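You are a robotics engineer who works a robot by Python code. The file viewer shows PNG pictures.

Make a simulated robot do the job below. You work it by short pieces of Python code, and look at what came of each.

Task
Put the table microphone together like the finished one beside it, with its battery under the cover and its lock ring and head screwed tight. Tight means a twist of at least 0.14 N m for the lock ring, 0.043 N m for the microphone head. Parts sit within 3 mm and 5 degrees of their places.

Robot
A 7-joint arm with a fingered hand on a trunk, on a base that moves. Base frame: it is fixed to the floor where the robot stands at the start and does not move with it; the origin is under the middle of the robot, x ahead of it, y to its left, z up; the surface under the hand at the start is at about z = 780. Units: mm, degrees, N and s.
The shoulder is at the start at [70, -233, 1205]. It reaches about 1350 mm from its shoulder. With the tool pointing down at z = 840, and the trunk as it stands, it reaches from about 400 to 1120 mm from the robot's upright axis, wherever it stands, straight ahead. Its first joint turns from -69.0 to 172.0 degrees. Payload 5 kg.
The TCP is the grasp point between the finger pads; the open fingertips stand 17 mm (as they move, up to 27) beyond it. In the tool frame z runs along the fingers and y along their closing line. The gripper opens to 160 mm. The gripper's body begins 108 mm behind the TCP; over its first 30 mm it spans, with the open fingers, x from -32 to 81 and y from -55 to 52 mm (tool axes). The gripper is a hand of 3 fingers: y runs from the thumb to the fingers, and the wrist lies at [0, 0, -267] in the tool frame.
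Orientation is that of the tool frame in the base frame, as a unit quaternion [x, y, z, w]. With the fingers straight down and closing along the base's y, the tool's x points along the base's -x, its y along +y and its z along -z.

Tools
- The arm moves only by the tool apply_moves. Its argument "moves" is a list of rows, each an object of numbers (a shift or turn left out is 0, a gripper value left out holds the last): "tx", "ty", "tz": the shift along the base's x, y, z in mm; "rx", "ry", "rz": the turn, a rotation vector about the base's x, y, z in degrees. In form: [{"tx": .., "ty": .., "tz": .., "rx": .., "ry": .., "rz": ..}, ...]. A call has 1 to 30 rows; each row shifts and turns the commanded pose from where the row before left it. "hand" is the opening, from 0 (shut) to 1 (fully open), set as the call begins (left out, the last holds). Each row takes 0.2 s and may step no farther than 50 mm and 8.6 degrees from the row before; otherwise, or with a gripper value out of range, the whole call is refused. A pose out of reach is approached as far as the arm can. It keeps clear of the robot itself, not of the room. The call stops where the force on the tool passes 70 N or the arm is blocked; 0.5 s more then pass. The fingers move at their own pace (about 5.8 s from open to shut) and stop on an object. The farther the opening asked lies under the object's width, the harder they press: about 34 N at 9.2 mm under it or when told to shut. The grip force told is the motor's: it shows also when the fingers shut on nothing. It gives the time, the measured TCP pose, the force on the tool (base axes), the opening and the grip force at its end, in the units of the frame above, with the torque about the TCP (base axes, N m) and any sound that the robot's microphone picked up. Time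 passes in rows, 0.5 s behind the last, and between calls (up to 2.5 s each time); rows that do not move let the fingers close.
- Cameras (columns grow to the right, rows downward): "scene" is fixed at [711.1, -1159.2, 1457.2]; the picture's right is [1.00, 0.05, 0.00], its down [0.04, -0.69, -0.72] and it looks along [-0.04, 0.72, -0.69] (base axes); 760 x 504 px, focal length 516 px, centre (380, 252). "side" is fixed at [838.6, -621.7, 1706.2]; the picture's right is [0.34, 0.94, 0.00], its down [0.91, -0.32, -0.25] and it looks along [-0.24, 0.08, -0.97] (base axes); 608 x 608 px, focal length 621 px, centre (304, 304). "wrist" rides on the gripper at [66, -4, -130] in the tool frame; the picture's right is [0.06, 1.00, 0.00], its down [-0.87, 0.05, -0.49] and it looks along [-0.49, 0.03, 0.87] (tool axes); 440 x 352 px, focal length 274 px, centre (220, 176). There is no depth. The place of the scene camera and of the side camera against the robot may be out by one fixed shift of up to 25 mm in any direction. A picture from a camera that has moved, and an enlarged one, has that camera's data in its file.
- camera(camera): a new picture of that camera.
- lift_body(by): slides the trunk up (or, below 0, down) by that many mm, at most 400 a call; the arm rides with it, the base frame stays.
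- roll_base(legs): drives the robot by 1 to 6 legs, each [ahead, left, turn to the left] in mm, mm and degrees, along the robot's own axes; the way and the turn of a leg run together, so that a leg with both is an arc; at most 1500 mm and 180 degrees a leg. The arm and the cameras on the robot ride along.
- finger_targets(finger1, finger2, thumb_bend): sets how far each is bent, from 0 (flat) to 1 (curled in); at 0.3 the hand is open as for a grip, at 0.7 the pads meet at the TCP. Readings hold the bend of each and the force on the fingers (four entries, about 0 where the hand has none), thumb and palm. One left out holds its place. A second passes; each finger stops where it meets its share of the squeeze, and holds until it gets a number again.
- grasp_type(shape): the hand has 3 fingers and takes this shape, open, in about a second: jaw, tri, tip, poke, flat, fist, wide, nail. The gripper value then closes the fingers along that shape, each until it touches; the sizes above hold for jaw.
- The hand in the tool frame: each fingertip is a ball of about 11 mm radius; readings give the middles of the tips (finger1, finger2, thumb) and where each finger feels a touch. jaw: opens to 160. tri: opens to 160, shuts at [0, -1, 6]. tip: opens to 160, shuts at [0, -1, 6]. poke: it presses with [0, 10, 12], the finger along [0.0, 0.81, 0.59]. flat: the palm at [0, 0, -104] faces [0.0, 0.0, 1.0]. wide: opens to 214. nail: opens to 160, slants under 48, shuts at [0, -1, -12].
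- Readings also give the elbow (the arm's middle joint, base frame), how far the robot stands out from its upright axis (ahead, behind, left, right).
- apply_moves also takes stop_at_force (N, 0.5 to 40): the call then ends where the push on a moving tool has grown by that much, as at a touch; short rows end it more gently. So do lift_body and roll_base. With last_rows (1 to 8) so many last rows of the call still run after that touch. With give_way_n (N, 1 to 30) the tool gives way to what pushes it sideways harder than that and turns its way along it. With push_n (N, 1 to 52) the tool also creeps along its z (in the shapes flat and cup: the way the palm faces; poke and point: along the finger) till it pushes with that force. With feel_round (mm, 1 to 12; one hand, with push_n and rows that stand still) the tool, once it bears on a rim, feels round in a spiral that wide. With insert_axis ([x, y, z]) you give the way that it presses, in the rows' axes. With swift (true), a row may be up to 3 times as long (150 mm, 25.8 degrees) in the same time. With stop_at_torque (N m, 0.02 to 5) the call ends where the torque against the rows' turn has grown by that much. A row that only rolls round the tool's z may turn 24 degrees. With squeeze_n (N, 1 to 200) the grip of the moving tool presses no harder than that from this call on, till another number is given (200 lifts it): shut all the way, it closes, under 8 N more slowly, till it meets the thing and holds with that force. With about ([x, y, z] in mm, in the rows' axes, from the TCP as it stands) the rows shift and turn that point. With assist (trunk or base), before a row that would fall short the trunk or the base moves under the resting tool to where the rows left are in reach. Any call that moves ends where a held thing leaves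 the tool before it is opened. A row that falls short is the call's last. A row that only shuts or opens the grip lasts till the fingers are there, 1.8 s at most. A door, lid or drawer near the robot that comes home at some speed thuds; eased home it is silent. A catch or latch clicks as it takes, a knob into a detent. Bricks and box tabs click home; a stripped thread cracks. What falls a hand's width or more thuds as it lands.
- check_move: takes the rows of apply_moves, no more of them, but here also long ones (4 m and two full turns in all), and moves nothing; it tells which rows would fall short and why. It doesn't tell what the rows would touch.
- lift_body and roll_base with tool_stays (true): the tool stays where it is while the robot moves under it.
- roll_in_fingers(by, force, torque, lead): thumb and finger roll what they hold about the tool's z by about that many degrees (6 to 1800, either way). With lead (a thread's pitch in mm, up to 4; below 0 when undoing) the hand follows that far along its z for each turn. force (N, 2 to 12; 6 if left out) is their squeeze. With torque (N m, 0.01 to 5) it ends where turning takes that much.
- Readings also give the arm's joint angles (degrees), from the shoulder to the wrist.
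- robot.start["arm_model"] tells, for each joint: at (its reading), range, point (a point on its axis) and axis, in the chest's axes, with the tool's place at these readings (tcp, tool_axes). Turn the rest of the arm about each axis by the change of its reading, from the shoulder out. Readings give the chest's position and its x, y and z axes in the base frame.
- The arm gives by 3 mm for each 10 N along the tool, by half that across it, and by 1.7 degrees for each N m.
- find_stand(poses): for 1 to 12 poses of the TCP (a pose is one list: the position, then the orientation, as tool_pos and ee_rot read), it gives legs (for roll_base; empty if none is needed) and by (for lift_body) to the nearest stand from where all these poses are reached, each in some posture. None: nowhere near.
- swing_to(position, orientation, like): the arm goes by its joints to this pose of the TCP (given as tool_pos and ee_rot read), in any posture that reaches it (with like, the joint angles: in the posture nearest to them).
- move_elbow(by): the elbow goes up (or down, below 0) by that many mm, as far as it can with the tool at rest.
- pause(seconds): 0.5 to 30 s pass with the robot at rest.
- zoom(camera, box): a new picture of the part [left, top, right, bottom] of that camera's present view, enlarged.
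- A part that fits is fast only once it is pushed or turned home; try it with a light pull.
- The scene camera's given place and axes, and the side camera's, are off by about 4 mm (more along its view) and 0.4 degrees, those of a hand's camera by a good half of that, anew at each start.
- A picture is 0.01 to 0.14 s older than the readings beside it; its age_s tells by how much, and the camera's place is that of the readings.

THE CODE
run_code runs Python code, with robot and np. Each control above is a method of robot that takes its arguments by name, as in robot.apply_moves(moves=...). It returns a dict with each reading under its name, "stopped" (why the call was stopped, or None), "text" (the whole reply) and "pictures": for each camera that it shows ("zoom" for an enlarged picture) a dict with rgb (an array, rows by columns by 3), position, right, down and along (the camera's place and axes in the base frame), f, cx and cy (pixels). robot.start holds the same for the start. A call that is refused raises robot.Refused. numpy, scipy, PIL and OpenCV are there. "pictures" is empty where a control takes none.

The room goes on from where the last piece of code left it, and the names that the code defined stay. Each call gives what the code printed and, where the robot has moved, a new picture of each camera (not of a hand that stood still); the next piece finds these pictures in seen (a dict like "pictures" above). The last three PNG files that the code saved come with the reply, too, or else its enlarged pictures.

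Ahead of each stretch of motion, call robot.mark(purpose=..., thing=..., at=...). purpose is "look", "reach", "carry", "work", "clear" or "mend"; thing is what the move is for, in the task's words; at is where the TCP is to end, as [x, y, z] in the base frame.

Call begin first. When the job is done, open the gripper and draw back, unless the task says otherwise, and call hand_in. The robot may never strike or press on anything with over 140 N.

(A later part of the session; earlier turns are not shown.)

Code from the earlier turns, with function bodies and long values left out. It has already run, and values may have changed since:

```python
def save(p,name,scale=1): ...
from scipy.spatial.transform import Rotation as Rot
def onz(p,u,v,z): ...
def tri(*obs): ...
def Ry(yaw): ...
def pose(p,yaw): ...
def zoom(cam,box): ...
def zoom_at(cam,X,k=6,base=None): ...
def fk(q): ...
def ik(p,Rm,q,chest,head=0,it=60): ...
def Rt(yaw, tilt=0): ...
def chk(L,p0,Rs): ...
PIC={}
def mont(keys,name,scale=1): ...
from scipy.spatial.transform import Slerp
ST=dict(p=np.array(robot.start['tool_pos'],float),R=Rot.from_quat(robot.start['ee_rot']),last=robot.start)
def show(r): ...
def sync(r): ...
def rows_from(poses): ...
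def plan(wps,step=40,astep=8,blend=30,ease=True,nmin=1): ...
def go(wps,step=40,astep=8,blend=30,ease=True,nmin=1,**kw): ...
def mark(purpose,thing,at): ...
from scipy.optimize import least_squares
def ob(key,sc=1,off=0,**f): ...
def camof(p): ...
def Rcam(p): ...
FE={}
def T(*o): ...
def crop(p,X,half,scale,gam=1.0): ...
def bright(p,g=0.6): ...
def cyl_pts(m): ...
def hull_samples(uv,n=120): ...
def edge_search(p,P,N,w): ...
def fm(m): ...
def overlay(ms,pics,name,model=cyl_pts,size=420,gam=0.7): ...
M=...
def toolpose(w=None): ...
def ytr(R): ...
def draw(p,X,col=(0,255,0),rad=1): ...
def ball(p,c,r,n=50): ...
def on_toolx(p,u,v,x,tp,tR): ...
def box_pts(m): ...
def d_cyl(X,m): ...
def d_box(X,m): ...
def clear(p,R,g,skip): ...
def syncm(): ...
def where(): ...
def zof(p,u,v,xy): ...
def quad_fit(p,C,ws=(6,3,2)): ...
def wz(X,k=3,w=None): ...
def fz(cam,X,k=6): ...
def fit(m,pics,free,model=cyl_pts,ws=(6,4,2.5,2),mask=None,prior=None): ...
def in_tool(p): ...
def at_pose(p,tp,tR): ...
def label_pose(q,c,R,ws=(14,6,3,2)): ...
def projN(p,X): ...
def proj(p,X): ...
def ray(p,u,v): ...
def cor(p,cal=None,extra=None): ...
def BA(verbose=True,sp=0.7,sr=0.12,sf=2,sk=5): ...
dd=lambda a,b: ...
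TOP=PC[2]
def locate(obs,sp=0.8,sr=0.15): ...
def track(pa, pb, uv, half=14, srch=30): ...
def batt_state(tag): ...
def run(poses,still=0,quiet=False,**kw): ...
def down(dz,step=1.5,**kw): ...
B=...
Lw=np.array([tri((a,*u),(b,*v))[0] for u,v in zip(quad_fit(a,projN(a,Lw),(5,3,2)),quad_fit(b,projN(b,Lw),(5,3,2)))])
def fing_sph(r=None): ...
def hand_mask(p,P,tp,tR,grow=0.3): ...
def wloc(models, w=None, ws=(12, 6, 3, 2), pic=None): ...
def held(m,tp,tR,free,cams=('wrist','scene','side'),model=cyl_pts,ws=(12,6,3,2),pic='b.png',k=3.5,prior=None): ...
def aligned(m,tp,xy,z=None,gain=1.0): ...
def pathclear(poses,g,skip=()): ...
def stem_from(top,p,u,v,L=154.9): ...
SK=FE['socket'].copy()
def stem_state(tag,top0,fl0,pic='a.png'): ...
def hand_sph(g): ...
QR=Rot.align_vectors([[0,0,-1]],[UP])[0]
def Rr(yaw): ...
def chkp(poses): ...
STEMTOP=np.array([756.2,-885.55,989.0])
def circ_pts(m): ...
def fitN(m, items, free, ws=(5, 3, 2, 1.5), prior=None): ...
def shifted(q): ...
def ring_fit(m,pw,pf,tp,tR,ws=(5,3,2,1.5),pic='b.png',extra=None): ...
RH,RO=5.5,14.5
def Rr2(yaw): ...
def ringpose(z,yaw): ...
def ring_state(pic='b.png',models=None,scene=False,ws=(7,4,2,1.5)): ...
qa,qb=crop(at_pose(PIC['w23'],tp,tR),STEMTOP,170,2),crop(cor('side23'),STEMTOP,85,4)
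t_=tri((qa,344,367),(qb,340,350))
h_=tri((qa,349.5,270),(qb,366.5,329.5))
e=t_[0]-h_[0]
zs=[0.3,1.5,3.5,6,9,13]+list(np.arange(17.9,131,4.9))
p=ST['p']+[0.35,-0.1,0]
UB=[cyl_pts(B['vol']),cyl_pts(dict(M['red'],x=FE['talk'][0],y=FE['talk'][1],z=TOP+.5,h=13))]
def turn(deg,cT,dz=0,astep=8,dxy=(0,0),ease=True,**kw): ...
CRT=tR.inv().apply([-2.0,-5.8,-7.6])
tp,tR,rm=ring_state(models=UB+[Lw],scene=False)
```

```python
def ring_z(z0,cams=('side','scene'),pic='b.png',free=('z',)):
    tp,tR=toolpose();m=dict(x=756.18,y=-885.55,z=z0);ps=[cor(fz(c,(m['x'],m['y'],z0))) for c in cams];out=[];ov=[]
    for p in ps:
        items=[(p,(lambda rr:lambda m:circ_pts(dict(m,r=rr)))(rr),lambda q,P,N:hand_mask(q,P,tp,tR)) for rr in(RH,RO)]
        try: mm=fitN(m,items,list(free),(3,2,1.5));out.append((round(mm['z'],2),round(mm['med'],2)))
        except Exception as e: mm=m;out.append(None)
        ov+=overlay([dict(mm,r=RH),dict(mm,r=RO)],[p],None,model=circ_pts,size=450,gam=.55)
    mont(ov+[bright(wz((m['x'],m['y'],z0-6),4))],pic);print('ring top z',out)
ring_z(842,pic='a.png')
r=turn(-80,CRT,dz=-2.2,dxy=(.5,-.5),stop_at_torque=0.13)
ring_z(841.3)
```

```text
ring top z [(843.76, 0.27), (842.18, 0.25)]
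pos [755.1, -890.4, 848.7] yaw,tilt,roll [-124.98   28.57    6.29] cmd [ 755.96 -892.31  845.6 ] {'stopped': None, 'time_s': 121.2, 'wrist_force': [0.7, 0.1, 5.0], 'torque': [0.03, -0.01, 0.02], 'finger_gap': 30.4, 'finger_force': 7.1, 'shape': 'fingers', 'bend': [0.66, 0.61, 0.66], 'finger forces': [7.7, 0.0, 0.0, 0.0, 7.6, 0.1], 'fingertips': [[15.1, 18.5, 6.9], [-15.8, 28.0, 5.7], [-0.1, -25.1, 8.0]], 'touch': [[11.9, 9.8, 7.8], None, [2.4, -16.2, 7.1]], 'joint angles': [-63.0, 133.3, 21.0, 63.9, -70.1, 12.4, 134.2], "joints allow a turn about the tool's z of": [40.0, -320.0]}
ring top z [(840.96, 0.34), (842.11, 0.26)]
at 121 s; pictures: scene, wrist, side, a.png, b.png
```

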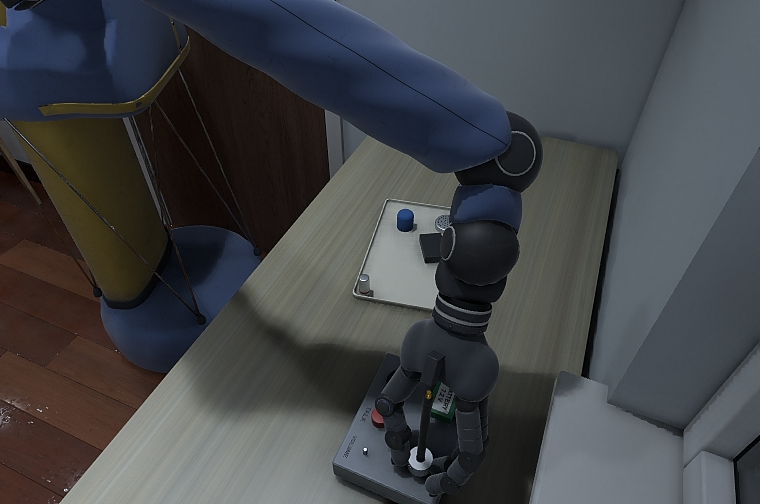

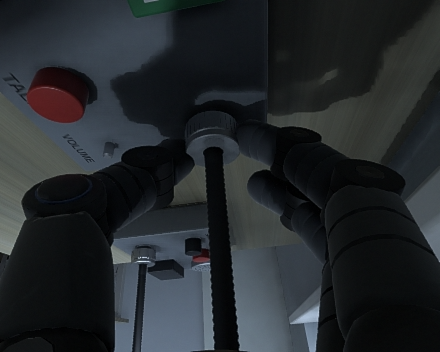

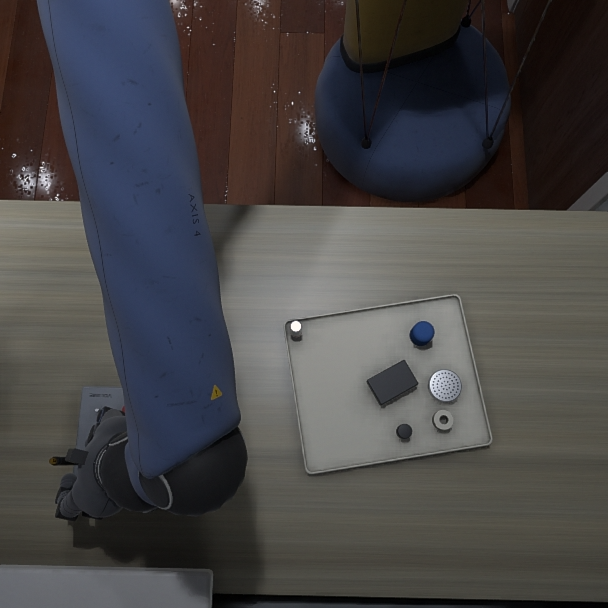

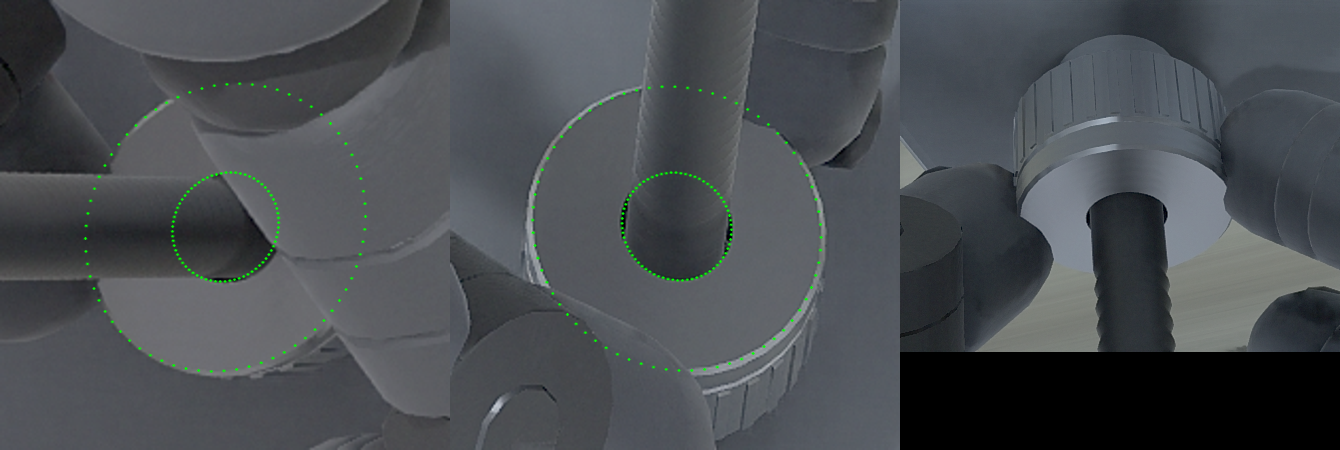

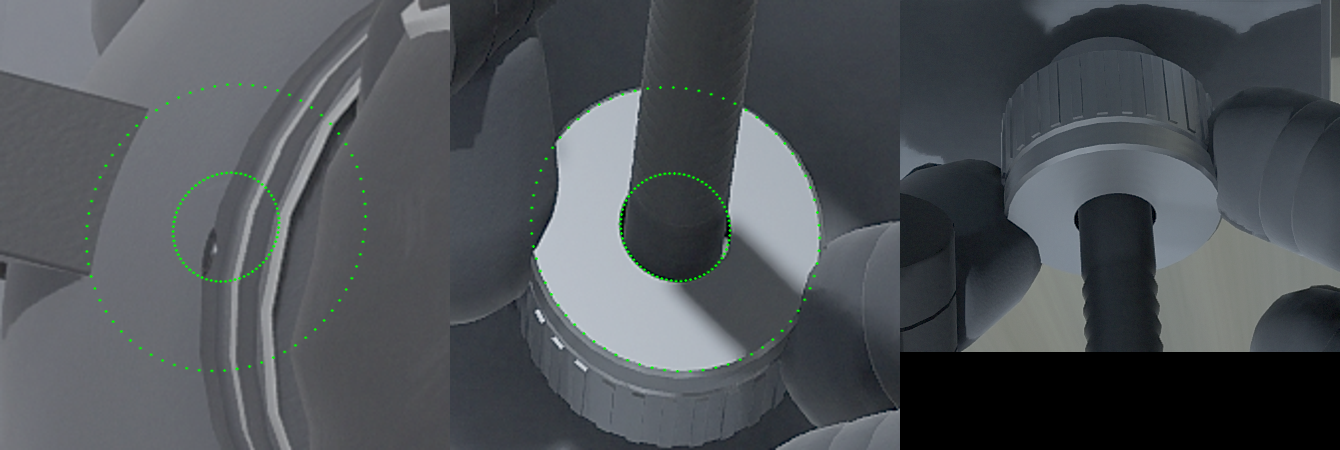

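```python
PIC['fin3']=zoom('wrist',[108,225,181,284]);PIC['fin4']=zoom('wrist',[150,225,223,284])
mont([bright(PIC['fin3']),bright(PIC['fin4'])],'a.png',1.8)
# pose of the finished unit from the earlier wrist picture, same layout assumed
pts={'knob':(np.r_[FE['vol'][:2],TOP+17.5],(505.5,309)),'red':(np.r_[FE['talk'][:2],TOP+13.5],(451,403)),'gr':(np.r_[B['spk']['x'],B['spk']['y'],TOP+11.3],(376,518))}
def f(x):
    R=Rot.from_euler('z',x[2],degrees=True);W=lambda X:R.apply(X-np.r_[SK[:2],0])+[x[0],x[1],x[3]]
    return np.concatenate([proj(cor('fin1'),W(X))-np.array(uv)/1.8 for X,uv in pts.values()]+[proj(cor('fin1'),W(np.r_[SK[:2],x[4]]))-np.array([282,274])/1.8,[x[3]/2]])
s=least_squares(f,[562,-1045,180,0,838]);print(s.x,s.fun)
```

```text
[  560.62 -1046.29   180.1      0.41   838.61] [-0.09  0.23  0.12  0.3   0.09 -0.58 -0.1  -0.03  0.2 ]
at 121 s; pictures: a.png
```

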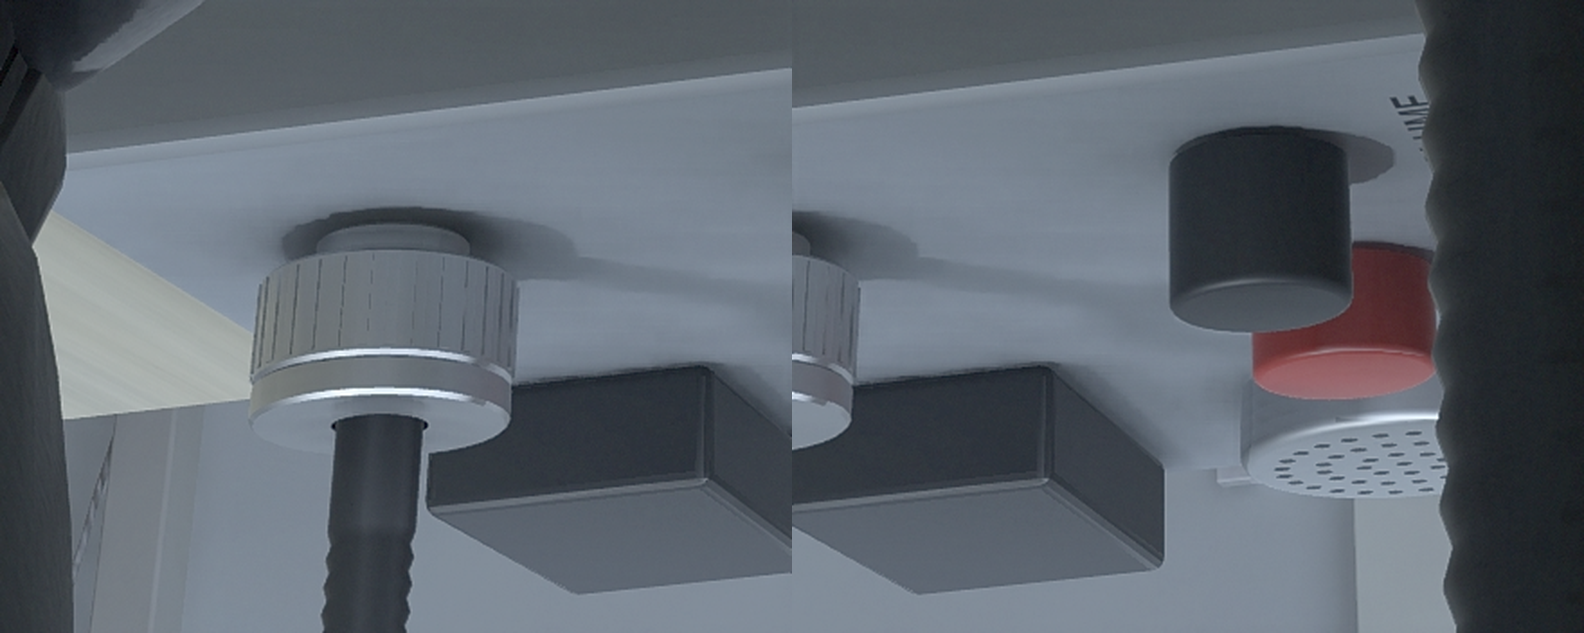

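```python
CR2=np.array([7.6,-1.2,5.2]);RC=np.array([756.18,-885.55])
def rewind(y_from,y_to,zc):
    c0=ST['p']+ST['R'].apply(CR2);c1=np.r_[RC,zc];Qa=Rt(y_from).inv()*ST['R'];sl=Slerp([0,1],Rot.concatenate([Qa,QR]))
    n=int(np.ceil(abs(y_to-y_from)/8.2))+1;w=np.ones(n);w[0]=w[-1]=.5;u=np.minimum(np.cumsum(w)/w.sum(),1);poses=[(ST['p']+[0,0,1],ST['R'])]
    for t in u:
        R=Rt(y_from+(y_to-y_from)*t)*sl(t);poses.append((c0+[0,0,1]+(c1-c0-[0,0,1])*t-R.apply(CR2),R))
    print('clear',min(pathclear(poses,35,['u_sock','unit'])))
    return run(poses,hand=35/160,squeeze_n=24)
mark('reach','lock ring',np.r_[RC,838.5]-Rr(55).apply(CR2))
r=rewind(-123,55,838.5)
if not r['stopped']:
    r=robot.finger_targets(finger1=0.67,thumb_bend=0.675);ST['last']=r;show(r)
ring_z(842,cams=('side',))
```

```text
clear (7, 'u_stem')
pos [758.3, -881.3, 849.8] yaw,tilt,roll [52.85 24.9   9.36] cmd [ 758.7  -881.56  846.5 ] {'stopped': None, 'time_s': 126.3, 'wrist_force': [0.8, 0.4, -0.2], 'torque': [-0.01, 0.03, 0.01], 'finger_gap': 34.2, 'finger_force': 0.0, 'shape': 'jaw', 'bend': [0.61, 0.61, 0.62], 'finger forces': [0.1, 0.0, 0.1, 0.0, 0.1, 0.0], 'fingertips': [[15.0, 28.1, 6.5], [-15.8, 28.0, 5.7], [-0.4, -30.2, 5.5]], 'joint angles': [-59.7, 125.2, -3.1, 51.9, 1.7, 71.1, -12.4], "joints allow a turn about the tool's z of": [210.0, -190.0]}
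pos [760.6, -883.0, 848.3] yaw,tilt,roll [52.87 24.97  9.47] cmd [ 758.7  -881.56  846.5 ] {'stopped': None, 'time_s': 127.6, 'wrist_force': [5.4, -3.3, -0.2], 'mean force': [3.12, -2.11, 0.42], 'torque': [0.01, 0.08, 0.04], 'finger_gap': 29.4, 'finger_force': 15.9, 'shape': 'fingers', 'bend': [0.64, 0.61, 0.67], 'finger forces': [12.8, 0.0, 0.0, 0.0, 19.4, 0.0], 'fingertips': [[14.9, 22.3, 8.5], [-15.8, 28.0, 5.7], [0.3, -19.0, 5.5]], 'touch': [[12.4, 14.9, 8.1], None, [2.7, -11.2, 5.2]], 'joint angles': [-60.0, 125.2, -2.9, 51.6, 1.8, 71.3, -12.4]}
ring top z [(842.89, 0.64)]
at 128 s; pictures: scene, wrist, side, b.png
```

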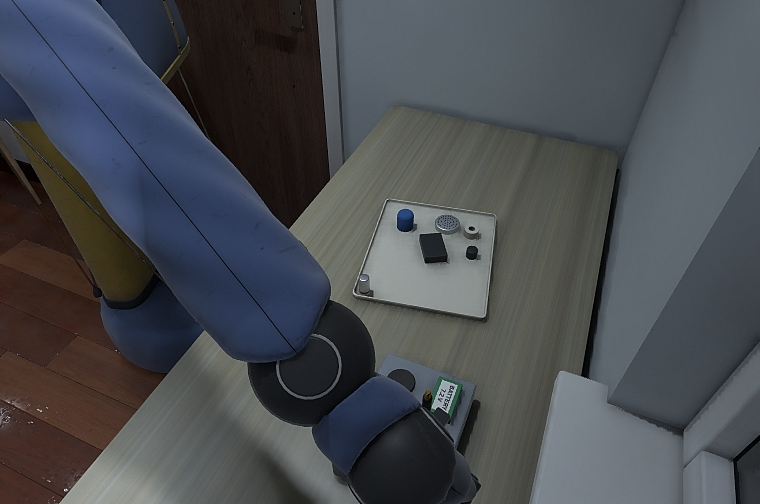

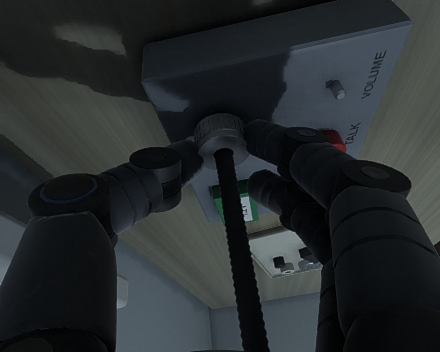

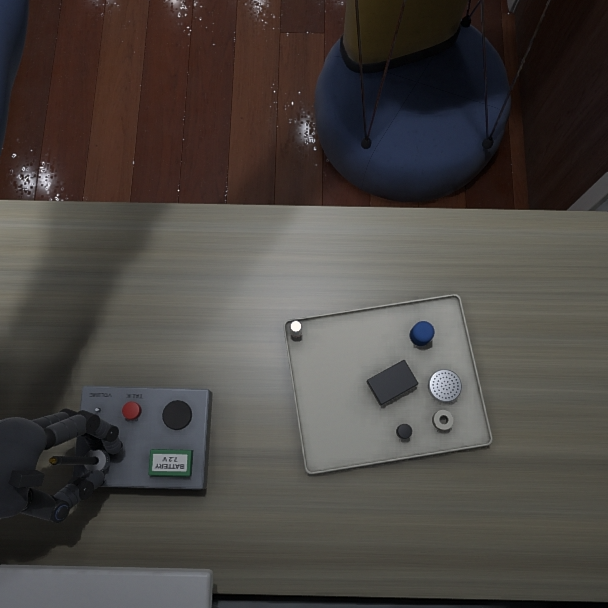

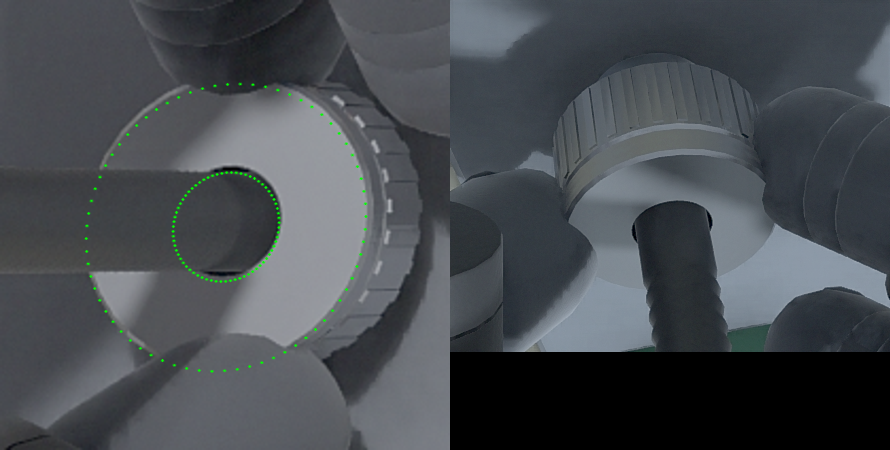

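```python
def stroke(y0,y1,cT,zs,astep=8,lead_in=True,**kw):
    n=int(np.ceil(abs(y1-y0)/astep))+1;w=np.ones(n);w[0]=w[-1]=.5;u=np.minimum(np.cumsum(w)/w.sum(),1)
    if lead_in: u=np.r_[0,u]
    poses=[(np.r_[RC,np.interp(t,np.linspace(0,1,len(zs)),zs)]-Rr(y0+(y1-y0)*t).apply(cT),Rr(y0+(y1-y0)*t)) for t in u]
    return run(poses,**kw)
CR3=np.array([7.9,1.8,5.2])
mark('work','lock ring',np.r_[RC,836]-Rr(-123).apply(CR3))
r=stroke(55,-123,CR3,[835.8,833.8,833.8],stop_at_torque=0.13)
ring_z(841.3)
```

```text
pos [749.3, -886.4, 845.7] yaw,tilt,roll [-125.3    24.96    9.53] cmd [ 751.11 -888.31  841.5 ] {'stopped': None, 'time_s': 133.1, 'wrist_force': [-8.9, 3.4, 8.6], 'torque': [-0.05, -0.08, 0.07], 'finger_gap': 29.0, 'finger_force': 18.2, 'shape': 'fingers', 'bend': [0.63, 0.61, 0.67], 'finger forces': [13.0, 0.0, 0.0, 0.0, 22.7, 0.1], 'fingertips': [[15.4, 23.7, 7.9], [-15.8, 28.0, 5.7], [-0.2, -18.1, 5.2]], 'touch': [[11.9, 16.9, 7.5], None, [2.4, -9.8, 5.0]], 'joint angles': [-59.6, 129.3, 21.8, 69.4, -67.3, 8.3, 136.2], "joints allow a turn about the tool's z of": [40.0, -320.0]}
ring top z [(840.21, 0.44), (840.2, 0.49)]
at 133 s; pictures: scene, wrist, side, b.png
```

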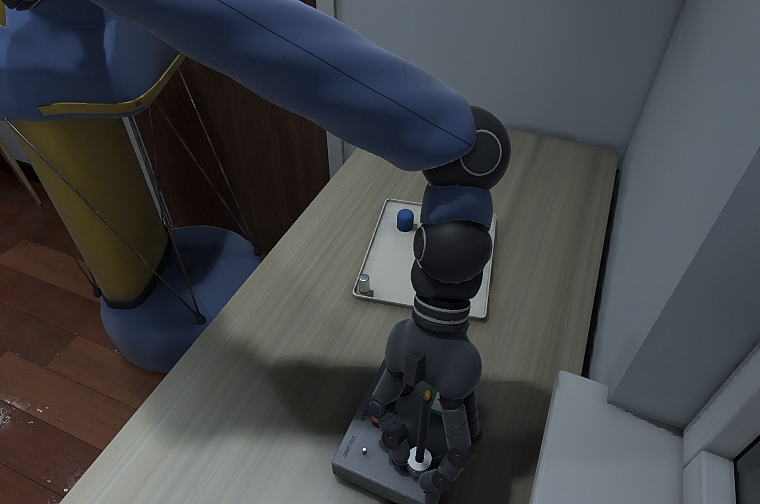

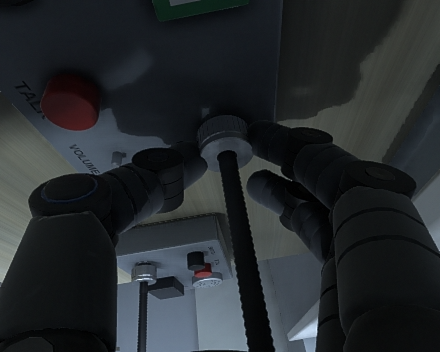

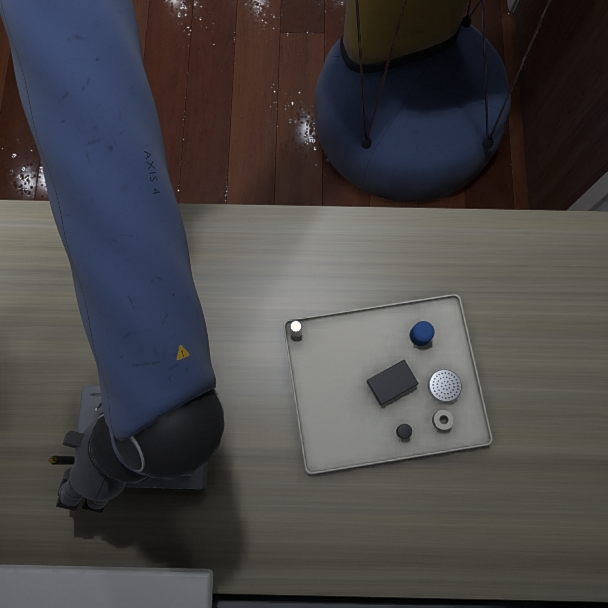

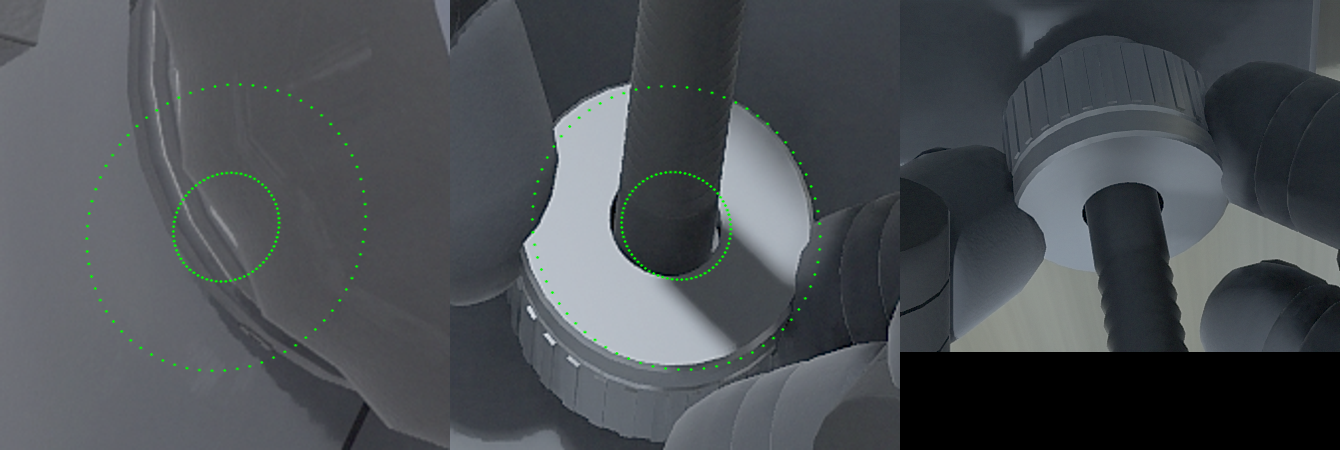

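```python
U=dict(ux=0.,uy=0.,ua=0.);U0=np.array([756.18,-885.55,0])
def UX(X,u=None):
    u=u or U;return Rot.from_euler('z',u['ua'],degrees=True).apply(np.array(X,float)-U0)+U0+[u['ux'],u['uy'],0]
REDM=dict(M['red'],x=FE['talk'][0],y=FE['talk'][1],z=TOP+.3,h=13)
UM=dict(vol=cyl_pts(B['vol']),red=cyl_pts(REDM),spk=cyl_pts(B['spk']),label=Lw,tip=cyl_pts(dict(x=756.2,y=-885.55,z=981.5,r=3,h=7.7,f=1.6)))
def hand_mask2(p,P,tp,tR,g):
    S=hand_sph(g);X=tR.apply(S[:,:3])+tp-p['position'];D=np.array([ray(p,*u)[1] for u in P])
    return (np.linalg.norm(np.cross(D[:,None],X[None]),axis=2)-S[:,3]).min(1)>0
def unit_pose(which,pic='a.png',ws=(8,5,3,2)):
    tp,tR=toolpose();items=[]
    for cam,k in which: items.append((cor(fz(cam,UX(UM[k]).mean(0))),(lambda k:lambda m:UX(UM[k],m))(k),None if k=='tip' else lambda q,P,N:hand_mask2(q,P,tp,tR,ST['last']['finger_gap'])))
    m=fitN(U,items,['ux','uy','ua'],ws);print('unit',fm(m));U.update({k:m[k] for k in('ux','uy','ua')})
    mont([overlay(m,[p],None,model=md,size=300,gam=.55)[0] for p,md,_ in items],pic)
unit_pose([('scene','vol'),('scene','tip'),('side','tip')])
def ring_z(z0,cams=('side','scene'),pic='b.png',free=('z',)):
    tp,tR=toolpose();c=UX(U0);m=dict(x=c[0],y=c[1],z=z0);ps=[cor(fz(c,(m['x'],m['y'],z0))) for c in cams];out=[];ov=[]
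    for p in ps:
        items=[(p,(lambda rr:lambda m:circ_pts(dict(m,r=rr)))(rr),lambda q,P,N:hand_mask(q,P,tp,tR)) for rr in(RH,RO)]
        try: mm=fitN(m,items,list(free),(4,3,2,1.5));out.append(fm(mm))
        except Exception as e: mm=m;out.append(None)
        ov+=overlay([dict(mm,r=RH),dict(mm,r=RO)],[p],None,model=circ_pts,size=450,gam=.55)
    mont(ov+[bright(wz((m['x'],m['y'],z0-2),4))],pic);print('ring top',out)
ring_z(841,cams=('scene',),free=('x','z'))
```

```text
unit {'ux': -1.02, 'uy': -0.58, 'ua': -0.15, 'med': 0.49}
ring top [{'x': 754.98, 'y': np.float64(-886.13), 'z': 842.33, 'med': 0.48}]
at 133 s; pictures: a.png, b.png
```

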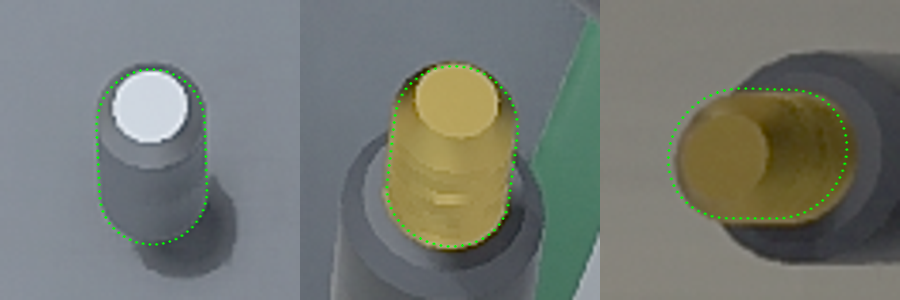

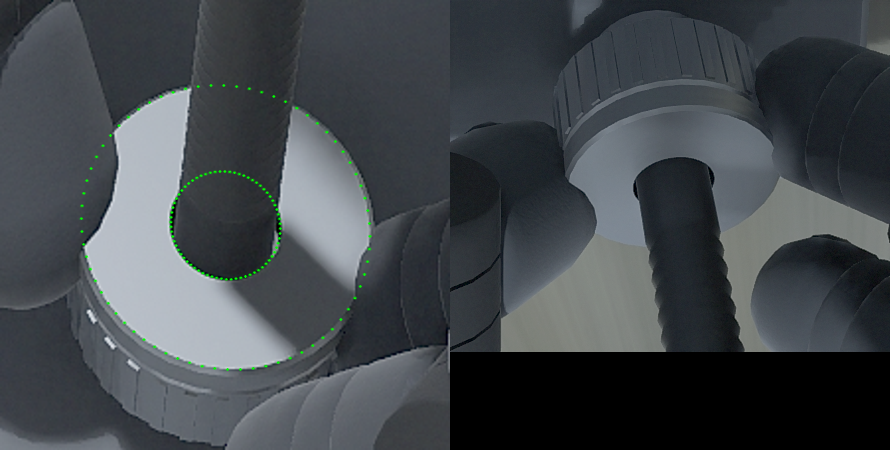

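```python
vt=fit(dict(x=FE['vol'][0],y=FE['vol'][1],z=FE['vol'][2],r=2),['sc_sock'],['x','y','r'],model=circ_pts,ws=(2,1.5));print(fm(vt))
UM['vol']=circ_pts(vt)
tt=fit(dict(x=756.3,y=-885.6,z=989.3,r=2),['side23'],['x','y','r'],model=circ_pts,ws=(2,1.5));print(fm(tt))
UM['tip']=circ_pts(tt);U.update(ux=-1.2,uy=.3,ua=0)
unit_pose([('scene','vol'),('scene','tip'),('side','tip')],ws=(2.5,2,1.5))
ring_z(840.7,cams=('scene',),free=('x','z'))
```

```text
{'x': 688.75, 'y': -871.05, 'z': np.float64(826.31), 'r': 2.0, 'inl': 0.93, 'med': 0.13}
{'x': 756.39, 'y': -885.87, 'z': 989.3, 'r': 2.14, 'inl': 0.79, 'med': 0.32}
unit {'ux': -1.17, 'uy': -0.14, 'ua': -0.22, 'med': 0.38}
ring top [{'x': 755.03, 'y': np.float64(-885.69), 'z': 841.27, 'med': 0.28}]
at 133 s; pictures: a.png, b.png
```

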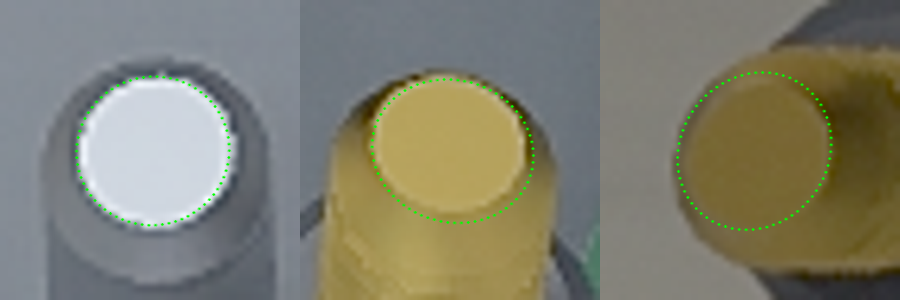

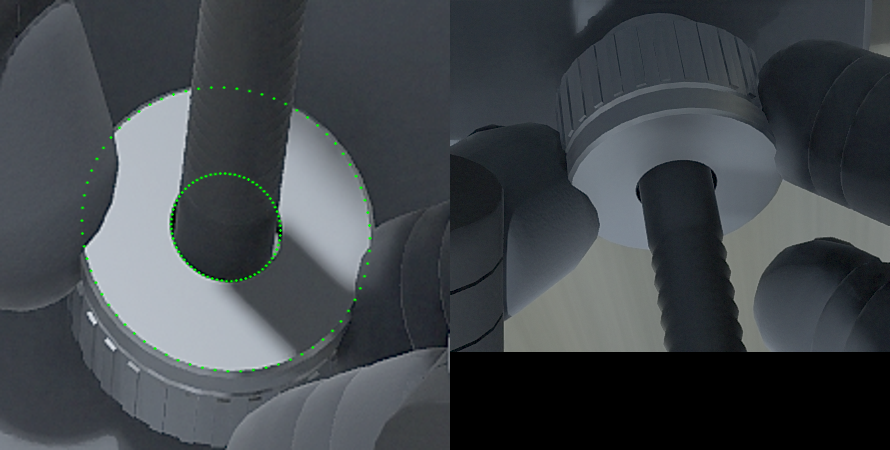

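```python
RC=np.array([755.1,-885.7]);CR2=np.array([7.6,-0.3,5.2])
mark('reach','lock ring',np.r_[RC,838]-Rr(55).apply(CR2))
r=rewind(-123,55,836)
assert not r['stopped']
r=robot.finger_targets(finger1=0.67,thumb_bend=0.648);ST['last']=r;show(r)
Ft=ST['R'].inv().apply(r['wrist_force']);print('force in tool',Ft)
if np.hypot(*Ft[:2])<3.5 and min(r['finger forces'][0],r['finger forces'][4])>6:
    mark('work','lock ring',np.r_[RC,836]-Rr(-123).apply(CR2))
    r=stroke(55,-123,CR2-[0,Ft[1]*.5,0],[835,833.6,833.8],lead_in=False,stop_at_torque=0.13)
    unit_pose([('scene','vol'),('scene','tip'),('side','tip')],ws=(4,2.5,2,1.5));ring_z(840,cams=('scene',),free=('x','z'))
```

```text
clear (9, 'u_stem')
pos [758.1, -881.6, 846.0] yaw,tilt,roll [52.88 25.07  9.41] cmd [ 758.36 -882.2   843.87] {'stopped': None, 'time_s': 138.5, 'wrist_force': [0.8, -0.1, -0.6], 'torque': [0.04, -0.02, -0.02], 'finger_gap': 35.3, 'finger_force': 0.1, 'shape': 'jaw', 'bend': [0.61, 0.61, 0.61], 'finger forces': [0.0, 0.1, 0.1, 0.0, 0.0, 0.0], 'fingertips': [[15.7, 29.4, 6.8], [-15.8, 28.0, 5.7], [-0.3, -28.8, 4.6]], 'joint angles': [-59.9, 125.0, -2.6, 51.8, 0.6, 71.2, -13.5], "joints allow a turn about the tool's z of": [210.0, -190.0]}
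pos [757.7, -881.6, 846.0] yaw,tilt,roll [52.57 25.    9.64] cmd [ 758.36 -882.2   843.87] {'stopped': None, 'time_s': 139.7, 'wrist_force': [-2.6, 2.6, 2.1], 'mean force': [-0.88, 0.6, 0.49], 'torque': [0.01, 0.04, -0.04], 'finger_gap': 30.5, 'finger_force': 7.9, 'shape': 'fingers', 'bend': [0.66, 0.61, 0.64], 'finger forces': [9.4, 0.0, 0.0, 0.0, 6.7, 0.0], 'fingertips': [[14.7, 18.2, 7.3], [-15.8, 28.0, 5.7], [-0.2, -24.5, 5.4]], 'touch': [[11.6, 11.7, 8.0], None, [3.9, -16.7, 4.4]], 'joint angles': [-60.0, 125.0, -2.5, 51.8, 0.5, 71.3, -13.4]}
force in tool [-1.34  3.86 -1.12]
at 140 s; pictures: scene, wrist, side
```

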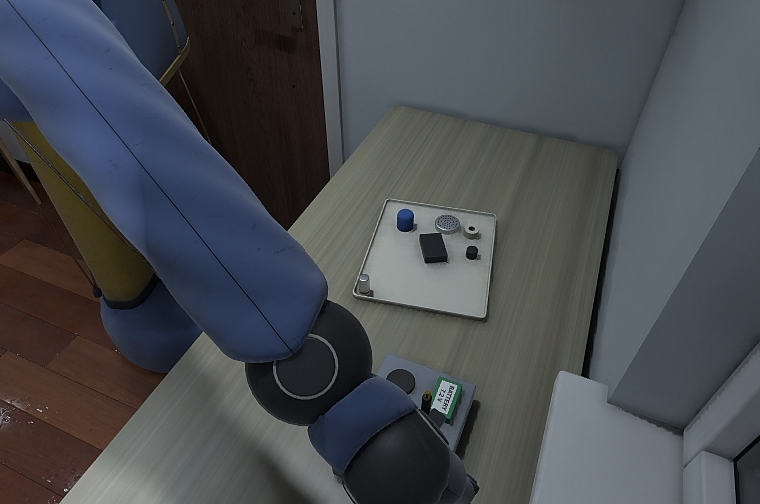

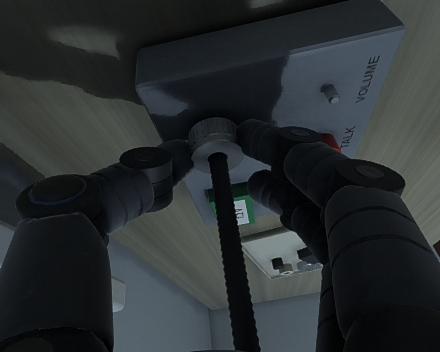

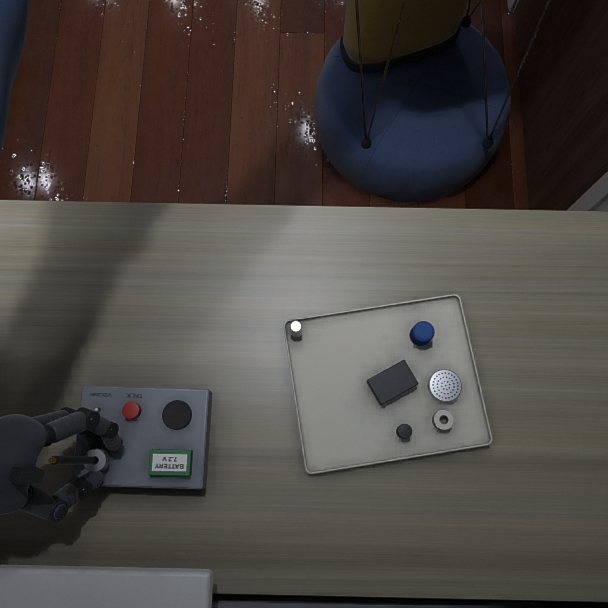

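```python
mark('work','lock ring',np.r_[RC,836]-Rr(-123).apply(CR2))
r=stroke(55,-123,np.array([7.9,-2.2,5.2]),[835.5,834,834.2],lead_in=False,stop_at_torque=0.13)
unit_pose([('scene','vol'),('scene','tip'),('side','tip')],ws=(4,2.5,2,1.5));ring_z(840,cams=('scene',),free=('x','z'))
```

```text
pos [754.3, -889.1, 844.6] yaw,tilt,roll [-125.65   24.77    9.29] cmd [ 753.42 -890.51  842.46] {'stopped': None, 'time_s': 144.9, 'wrist_force': [0.7, 3.0, 0.1], 'torque': [-0.03, 0.0, 0.01], 'finger_gap': 30.9, 'finger_force': 6.5, 'shape': 'fingers', 'bend': [0.66, 0.61, 0.63], 'finger forces': [7.4, 0.0, 0.1, 0.0, 6.1, 0.0], 'fingertips': [[15.2, 17.6, 6.5], [-15.8, 28.0, 5.7], [0.3, -25.0, 4.3]], 'touch': [[12.2, 11.0, 7.1], None, [4.8, -16.0, 3.2]], 'joint angles': [-60.3, 129.3, 22.7, 68.1, -67.8, 8.7, 135.5], "joints allow a turn about the tool's z of": [40.0, -320.0]}
unit {'ux': -1.21, 'uy': -0.19, 'ua': -0.25, 'med': 0.29}
ring top [{'x': 754.94, 'y': np.float64(-885.74), 'z': 840.91, 'med': 0.28}]
at 145 s; pictures: scene, wrist, side, a.png, b.png
```

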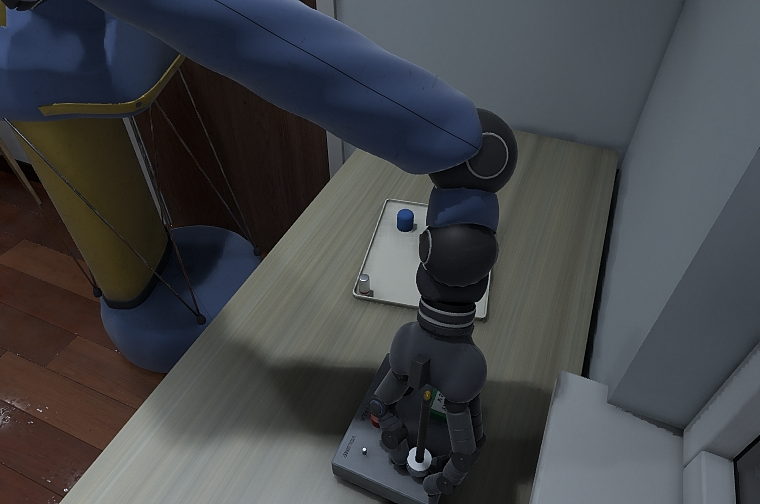

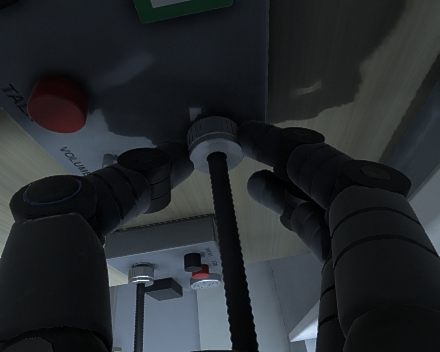

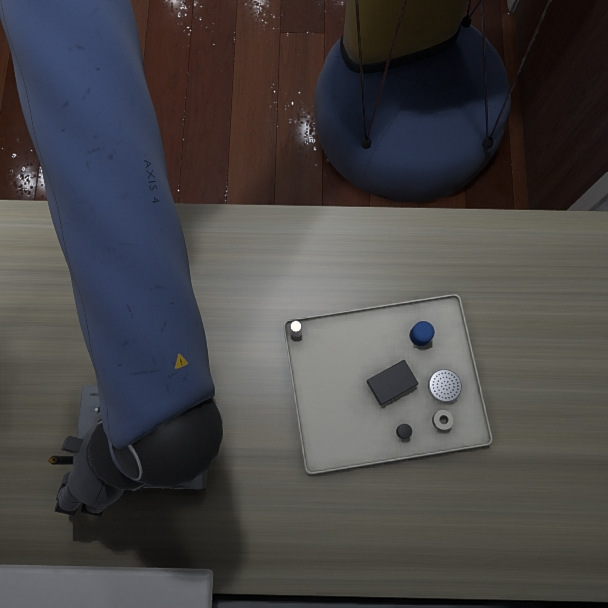

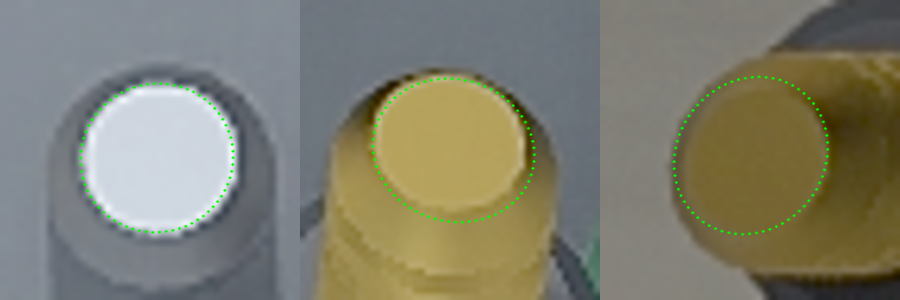

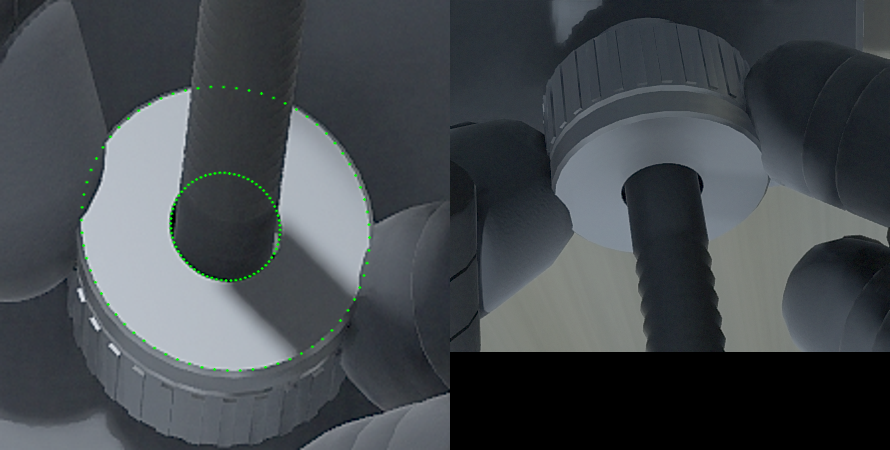

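```python
CR2=np.array([7.8,-1.2,5.2])
def cycle(ztop,th=0.653,tq=0.13,astep=8.4):
    mark('reach','lock ring',np.r_[RC,ztop-3]-Rr(55).apply(CR2))
    r=rewind(-123,55,ztop-5.2)
    assert not r['stopped']
    r=robot.finger_targets(finger1=0.67,thumb_bend=th);ST['last']=r;show(r)
    Ft=ST['R'].inv().apply(r['wrist_force']);print('force in tool',Ft)
    assert np.hypot(*Ft[:2])<6 and min(r['finger forces'][0],r['finger forces'][4])>5
    mark('work','lock ring',np.r_[RC,ztop-4]-Rr(-123).apply(CR2))
    r=stroke(55,-123,CR2-[0,Ft[1]*.45,0],np.array([0,-1.6,-1.5])+ztop-5.6,astep=astep,lead_in=False,stop_at_torque=tq)
    if not r['stopped']:
        unit_pose([('scene','vol'),('scene','tip'),('side','tip')],ws=(4,2.5,2,1.5));ring_z(ztop-.6,cams=('scene',),free=('x','z'))
    return r
r=cycle(840.8)
if not r['stopped']: r=cycle(840.2)
```

```text
clear (7, 'u_stem')
pos [757.7, -880.6, 847.0] yaw,tilt,roll [52.54 24.82  9.58] cmd [ 757.72 -881.56  843.68] {'stopped': None, 'time_s': 150.2, 'wrist_force': [-0.6, 0.5, 0.0], 'torque': [-0.01, -0.01, -0.02], 'finger_gap': 35.5, 'finger_force': 0.0, 'shape': 'jaw', 'bend': [0.61, 0.61, 0.61], 'finger forces': [0.1, 0.1, 0.0, 0.0, 0.1, 0.0], 'fingertips': [[15.0, 27.5, 5.9], [-15.8, 28.0, 5.7], [-0.2, -29.1, 5.1]], 'joint angles': [-59.7, 125.1, -2.6, 52.2, -0.4, 71.0, -14.1], "joints allow a turn about the tool's z of": [210.0, -190.0]}
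pos [759.6, -882.1, 845.6] yaw,tilt,roll [52.54 24.82  9.58] cmd [ 757.72 -881.56  843.68] {'stopped': None, 'time_s': 151.4, 'wrist_force': [3.4, -0.4, 0.2], 'mean force': [1.79, -0.9, 0.64], 'torque': [0.05, 0.04, 0.05], 'finger_gap': 30.3, 'finger_force': 12.2, 'shape': 'fingers', 'bend': [0.65, 0.61, 0.65], 'finger forces': [9.9, 0.0, 0.0, 0.0, 13.1, 0.0], 'fingertips': [[14.5, 20.0, 6.9], [-15.8, 28.0, 5.7], [0.4, -22.8, 5.3]], 'touch': [[12.3, 13.0, 7.5], None, [4.1, -14.3, 5.0]], 'joint angles': [-59.9, 125.0, -2.4, 52.0, -0.4, 71.0, -14.0]}
force in tool [-1.65 -3.01  0.07]
pos [753.3, -888.6, 845.2] yaw,tilt,roll [-125.02   24.75    9.31] cmd [ 751.48 -889.23  841.59] {'stopped': None, 'time_s': 156.2, 'wrist_force': [6.5, -2.6, 1.1], 'torque': [0.01, -0.06, -0.05], 'finger_gap': 30.5, 'finger_force': 8.0, 'shape': 'fingers', 'bend': [0.65, 0.61, 0.65], 'finger forces': [11.0, 0.0, 0.1, 0.0, 4.6, 0.0], 'fingertips': [[14.5, 20.0, 6.9], [-15.8, 28.0, 5.7], [0.4, -22.8, 5.3]], 'touch': [[11.7, 12.5, 7.1], None, [4.1, -14.0, 4.5]], 'joint angles': [-60.1, 128.9, 23.0, 68.6, -68.1, 8.1, 135.2], "joints allow a turn about the tool's z of": [40.0, -320.0]}
unit {'ux': -1.38, 'uy': -0.25, 'ua': -0.31, 'med': 0.27}
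ring top [{'x': 754.73, 'y': np.float64(-885.8), 'z': 840.42, 'med': 0.28}]
clear (8, 'u_stem')
pos [757.0, -881.8, 845.3] yaw,tilt,roll [52.88 24.85  9.25] cmd [ 757.72 -881.56  843.08] {'stopped': None, 'time_s': 161.3, 'wrist_force': [1.4, 0.7, 0.0], 'torque': [0.0, -0.03, 0.0], 'finger_gap': 36.0, 'finger_force': 0.0, 'shape': 'jaw', 'bend': [0.61, 0.61, 0.61], 'finger forces': [0.0, 0.0, 0.0, 0.0, 0.0, 0.0], 'fingertips': [[15.3, 27.8, 5.7], [-15.8, 28.0, 5.7], [-0.4, -29.8, 5.3]], 'joint angles': [-59.5, 125.0, -2.5, 52.4, -1.1, 70.6, -14.8], "joints allow a turn about the tool's z of": [210.0, -190.0]}
pos [758.6, -881.0, 844.9] yaw,tilt,roll [52.74 24.8   9.44] cmd [ 757.72 -881.56  843.08] {'stopped': None, 'time_s': 162.5, 'wrist_force': [2.1, -0.1, 0.2], 'mean force': [1.11, -1.42, 1.11], 'torque': [0.04, 0.13, 0.05], 'finger_gap': 30.0, 'finger_force': 12.5, 'shape': 'fingers', 'bend': [0.65, 0.61, 0.65], 'finger forces': [10.9, 0.0, 0.0, 0.0, 13.0, 0.1], 'fingertips': [[14.8, 19.2, 8.9], [-15.8, 28.0, 5.7], [0.1, -23.3, 4.5]], 'touch': [[12.3, 11.7, 8.1], None, [3.6, -14.6, 5.2]], 'joint angles': [-59.6, 125.1, -2.4, 52.3, -1.2, 70.7, -14.7]}
force in tool [-1.16 -1.77  0.04]
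pos [752.0, -889.1, 844.4] yaw,tilt,roll [-125.37   25.21    9.29] cmd [ 751.95 -889.52  841.07] {'stopped': None, 'time_s': 167.5, 'wrist_force': [3.9, -0.6, 1.9], 'torque': [-0.07, -0.1, 0.03], 'finger_gap': 31.1, 'finger_force': 5.4, 'shape': 'fingers', 'bend': [0.64, 0.61, 0.64], 'finger forces': [6.9, 0.0, 0.0, 0.0, 3.4, 0.0], 'fingertips': [[15.0, 20.9, 8.1], [-15.8, 28.0, 5.7], [-0.1, -22.7, 4.0]], 'touch': [[11.8, 12.9, 8.1], None, [3.9, -13.1, 3.4]], 'joint angles': [-60.3, 128.9, 23.6, 68.5, -68.6, 7.6, 135.4], "joints allow a turn about the tool's z of": [40.0, -320.0]}
unit {'ux': -1.41, 'uy': -0.24, 'ua': -0.33, 'med': 0.25}
ring top [{'x': 754.75, 'y': np.float64(-885.79), 'z': 839.85, 'med': 0.28}]
at 167 s; pictures: scene, wrist, side, a.png, b.png
```

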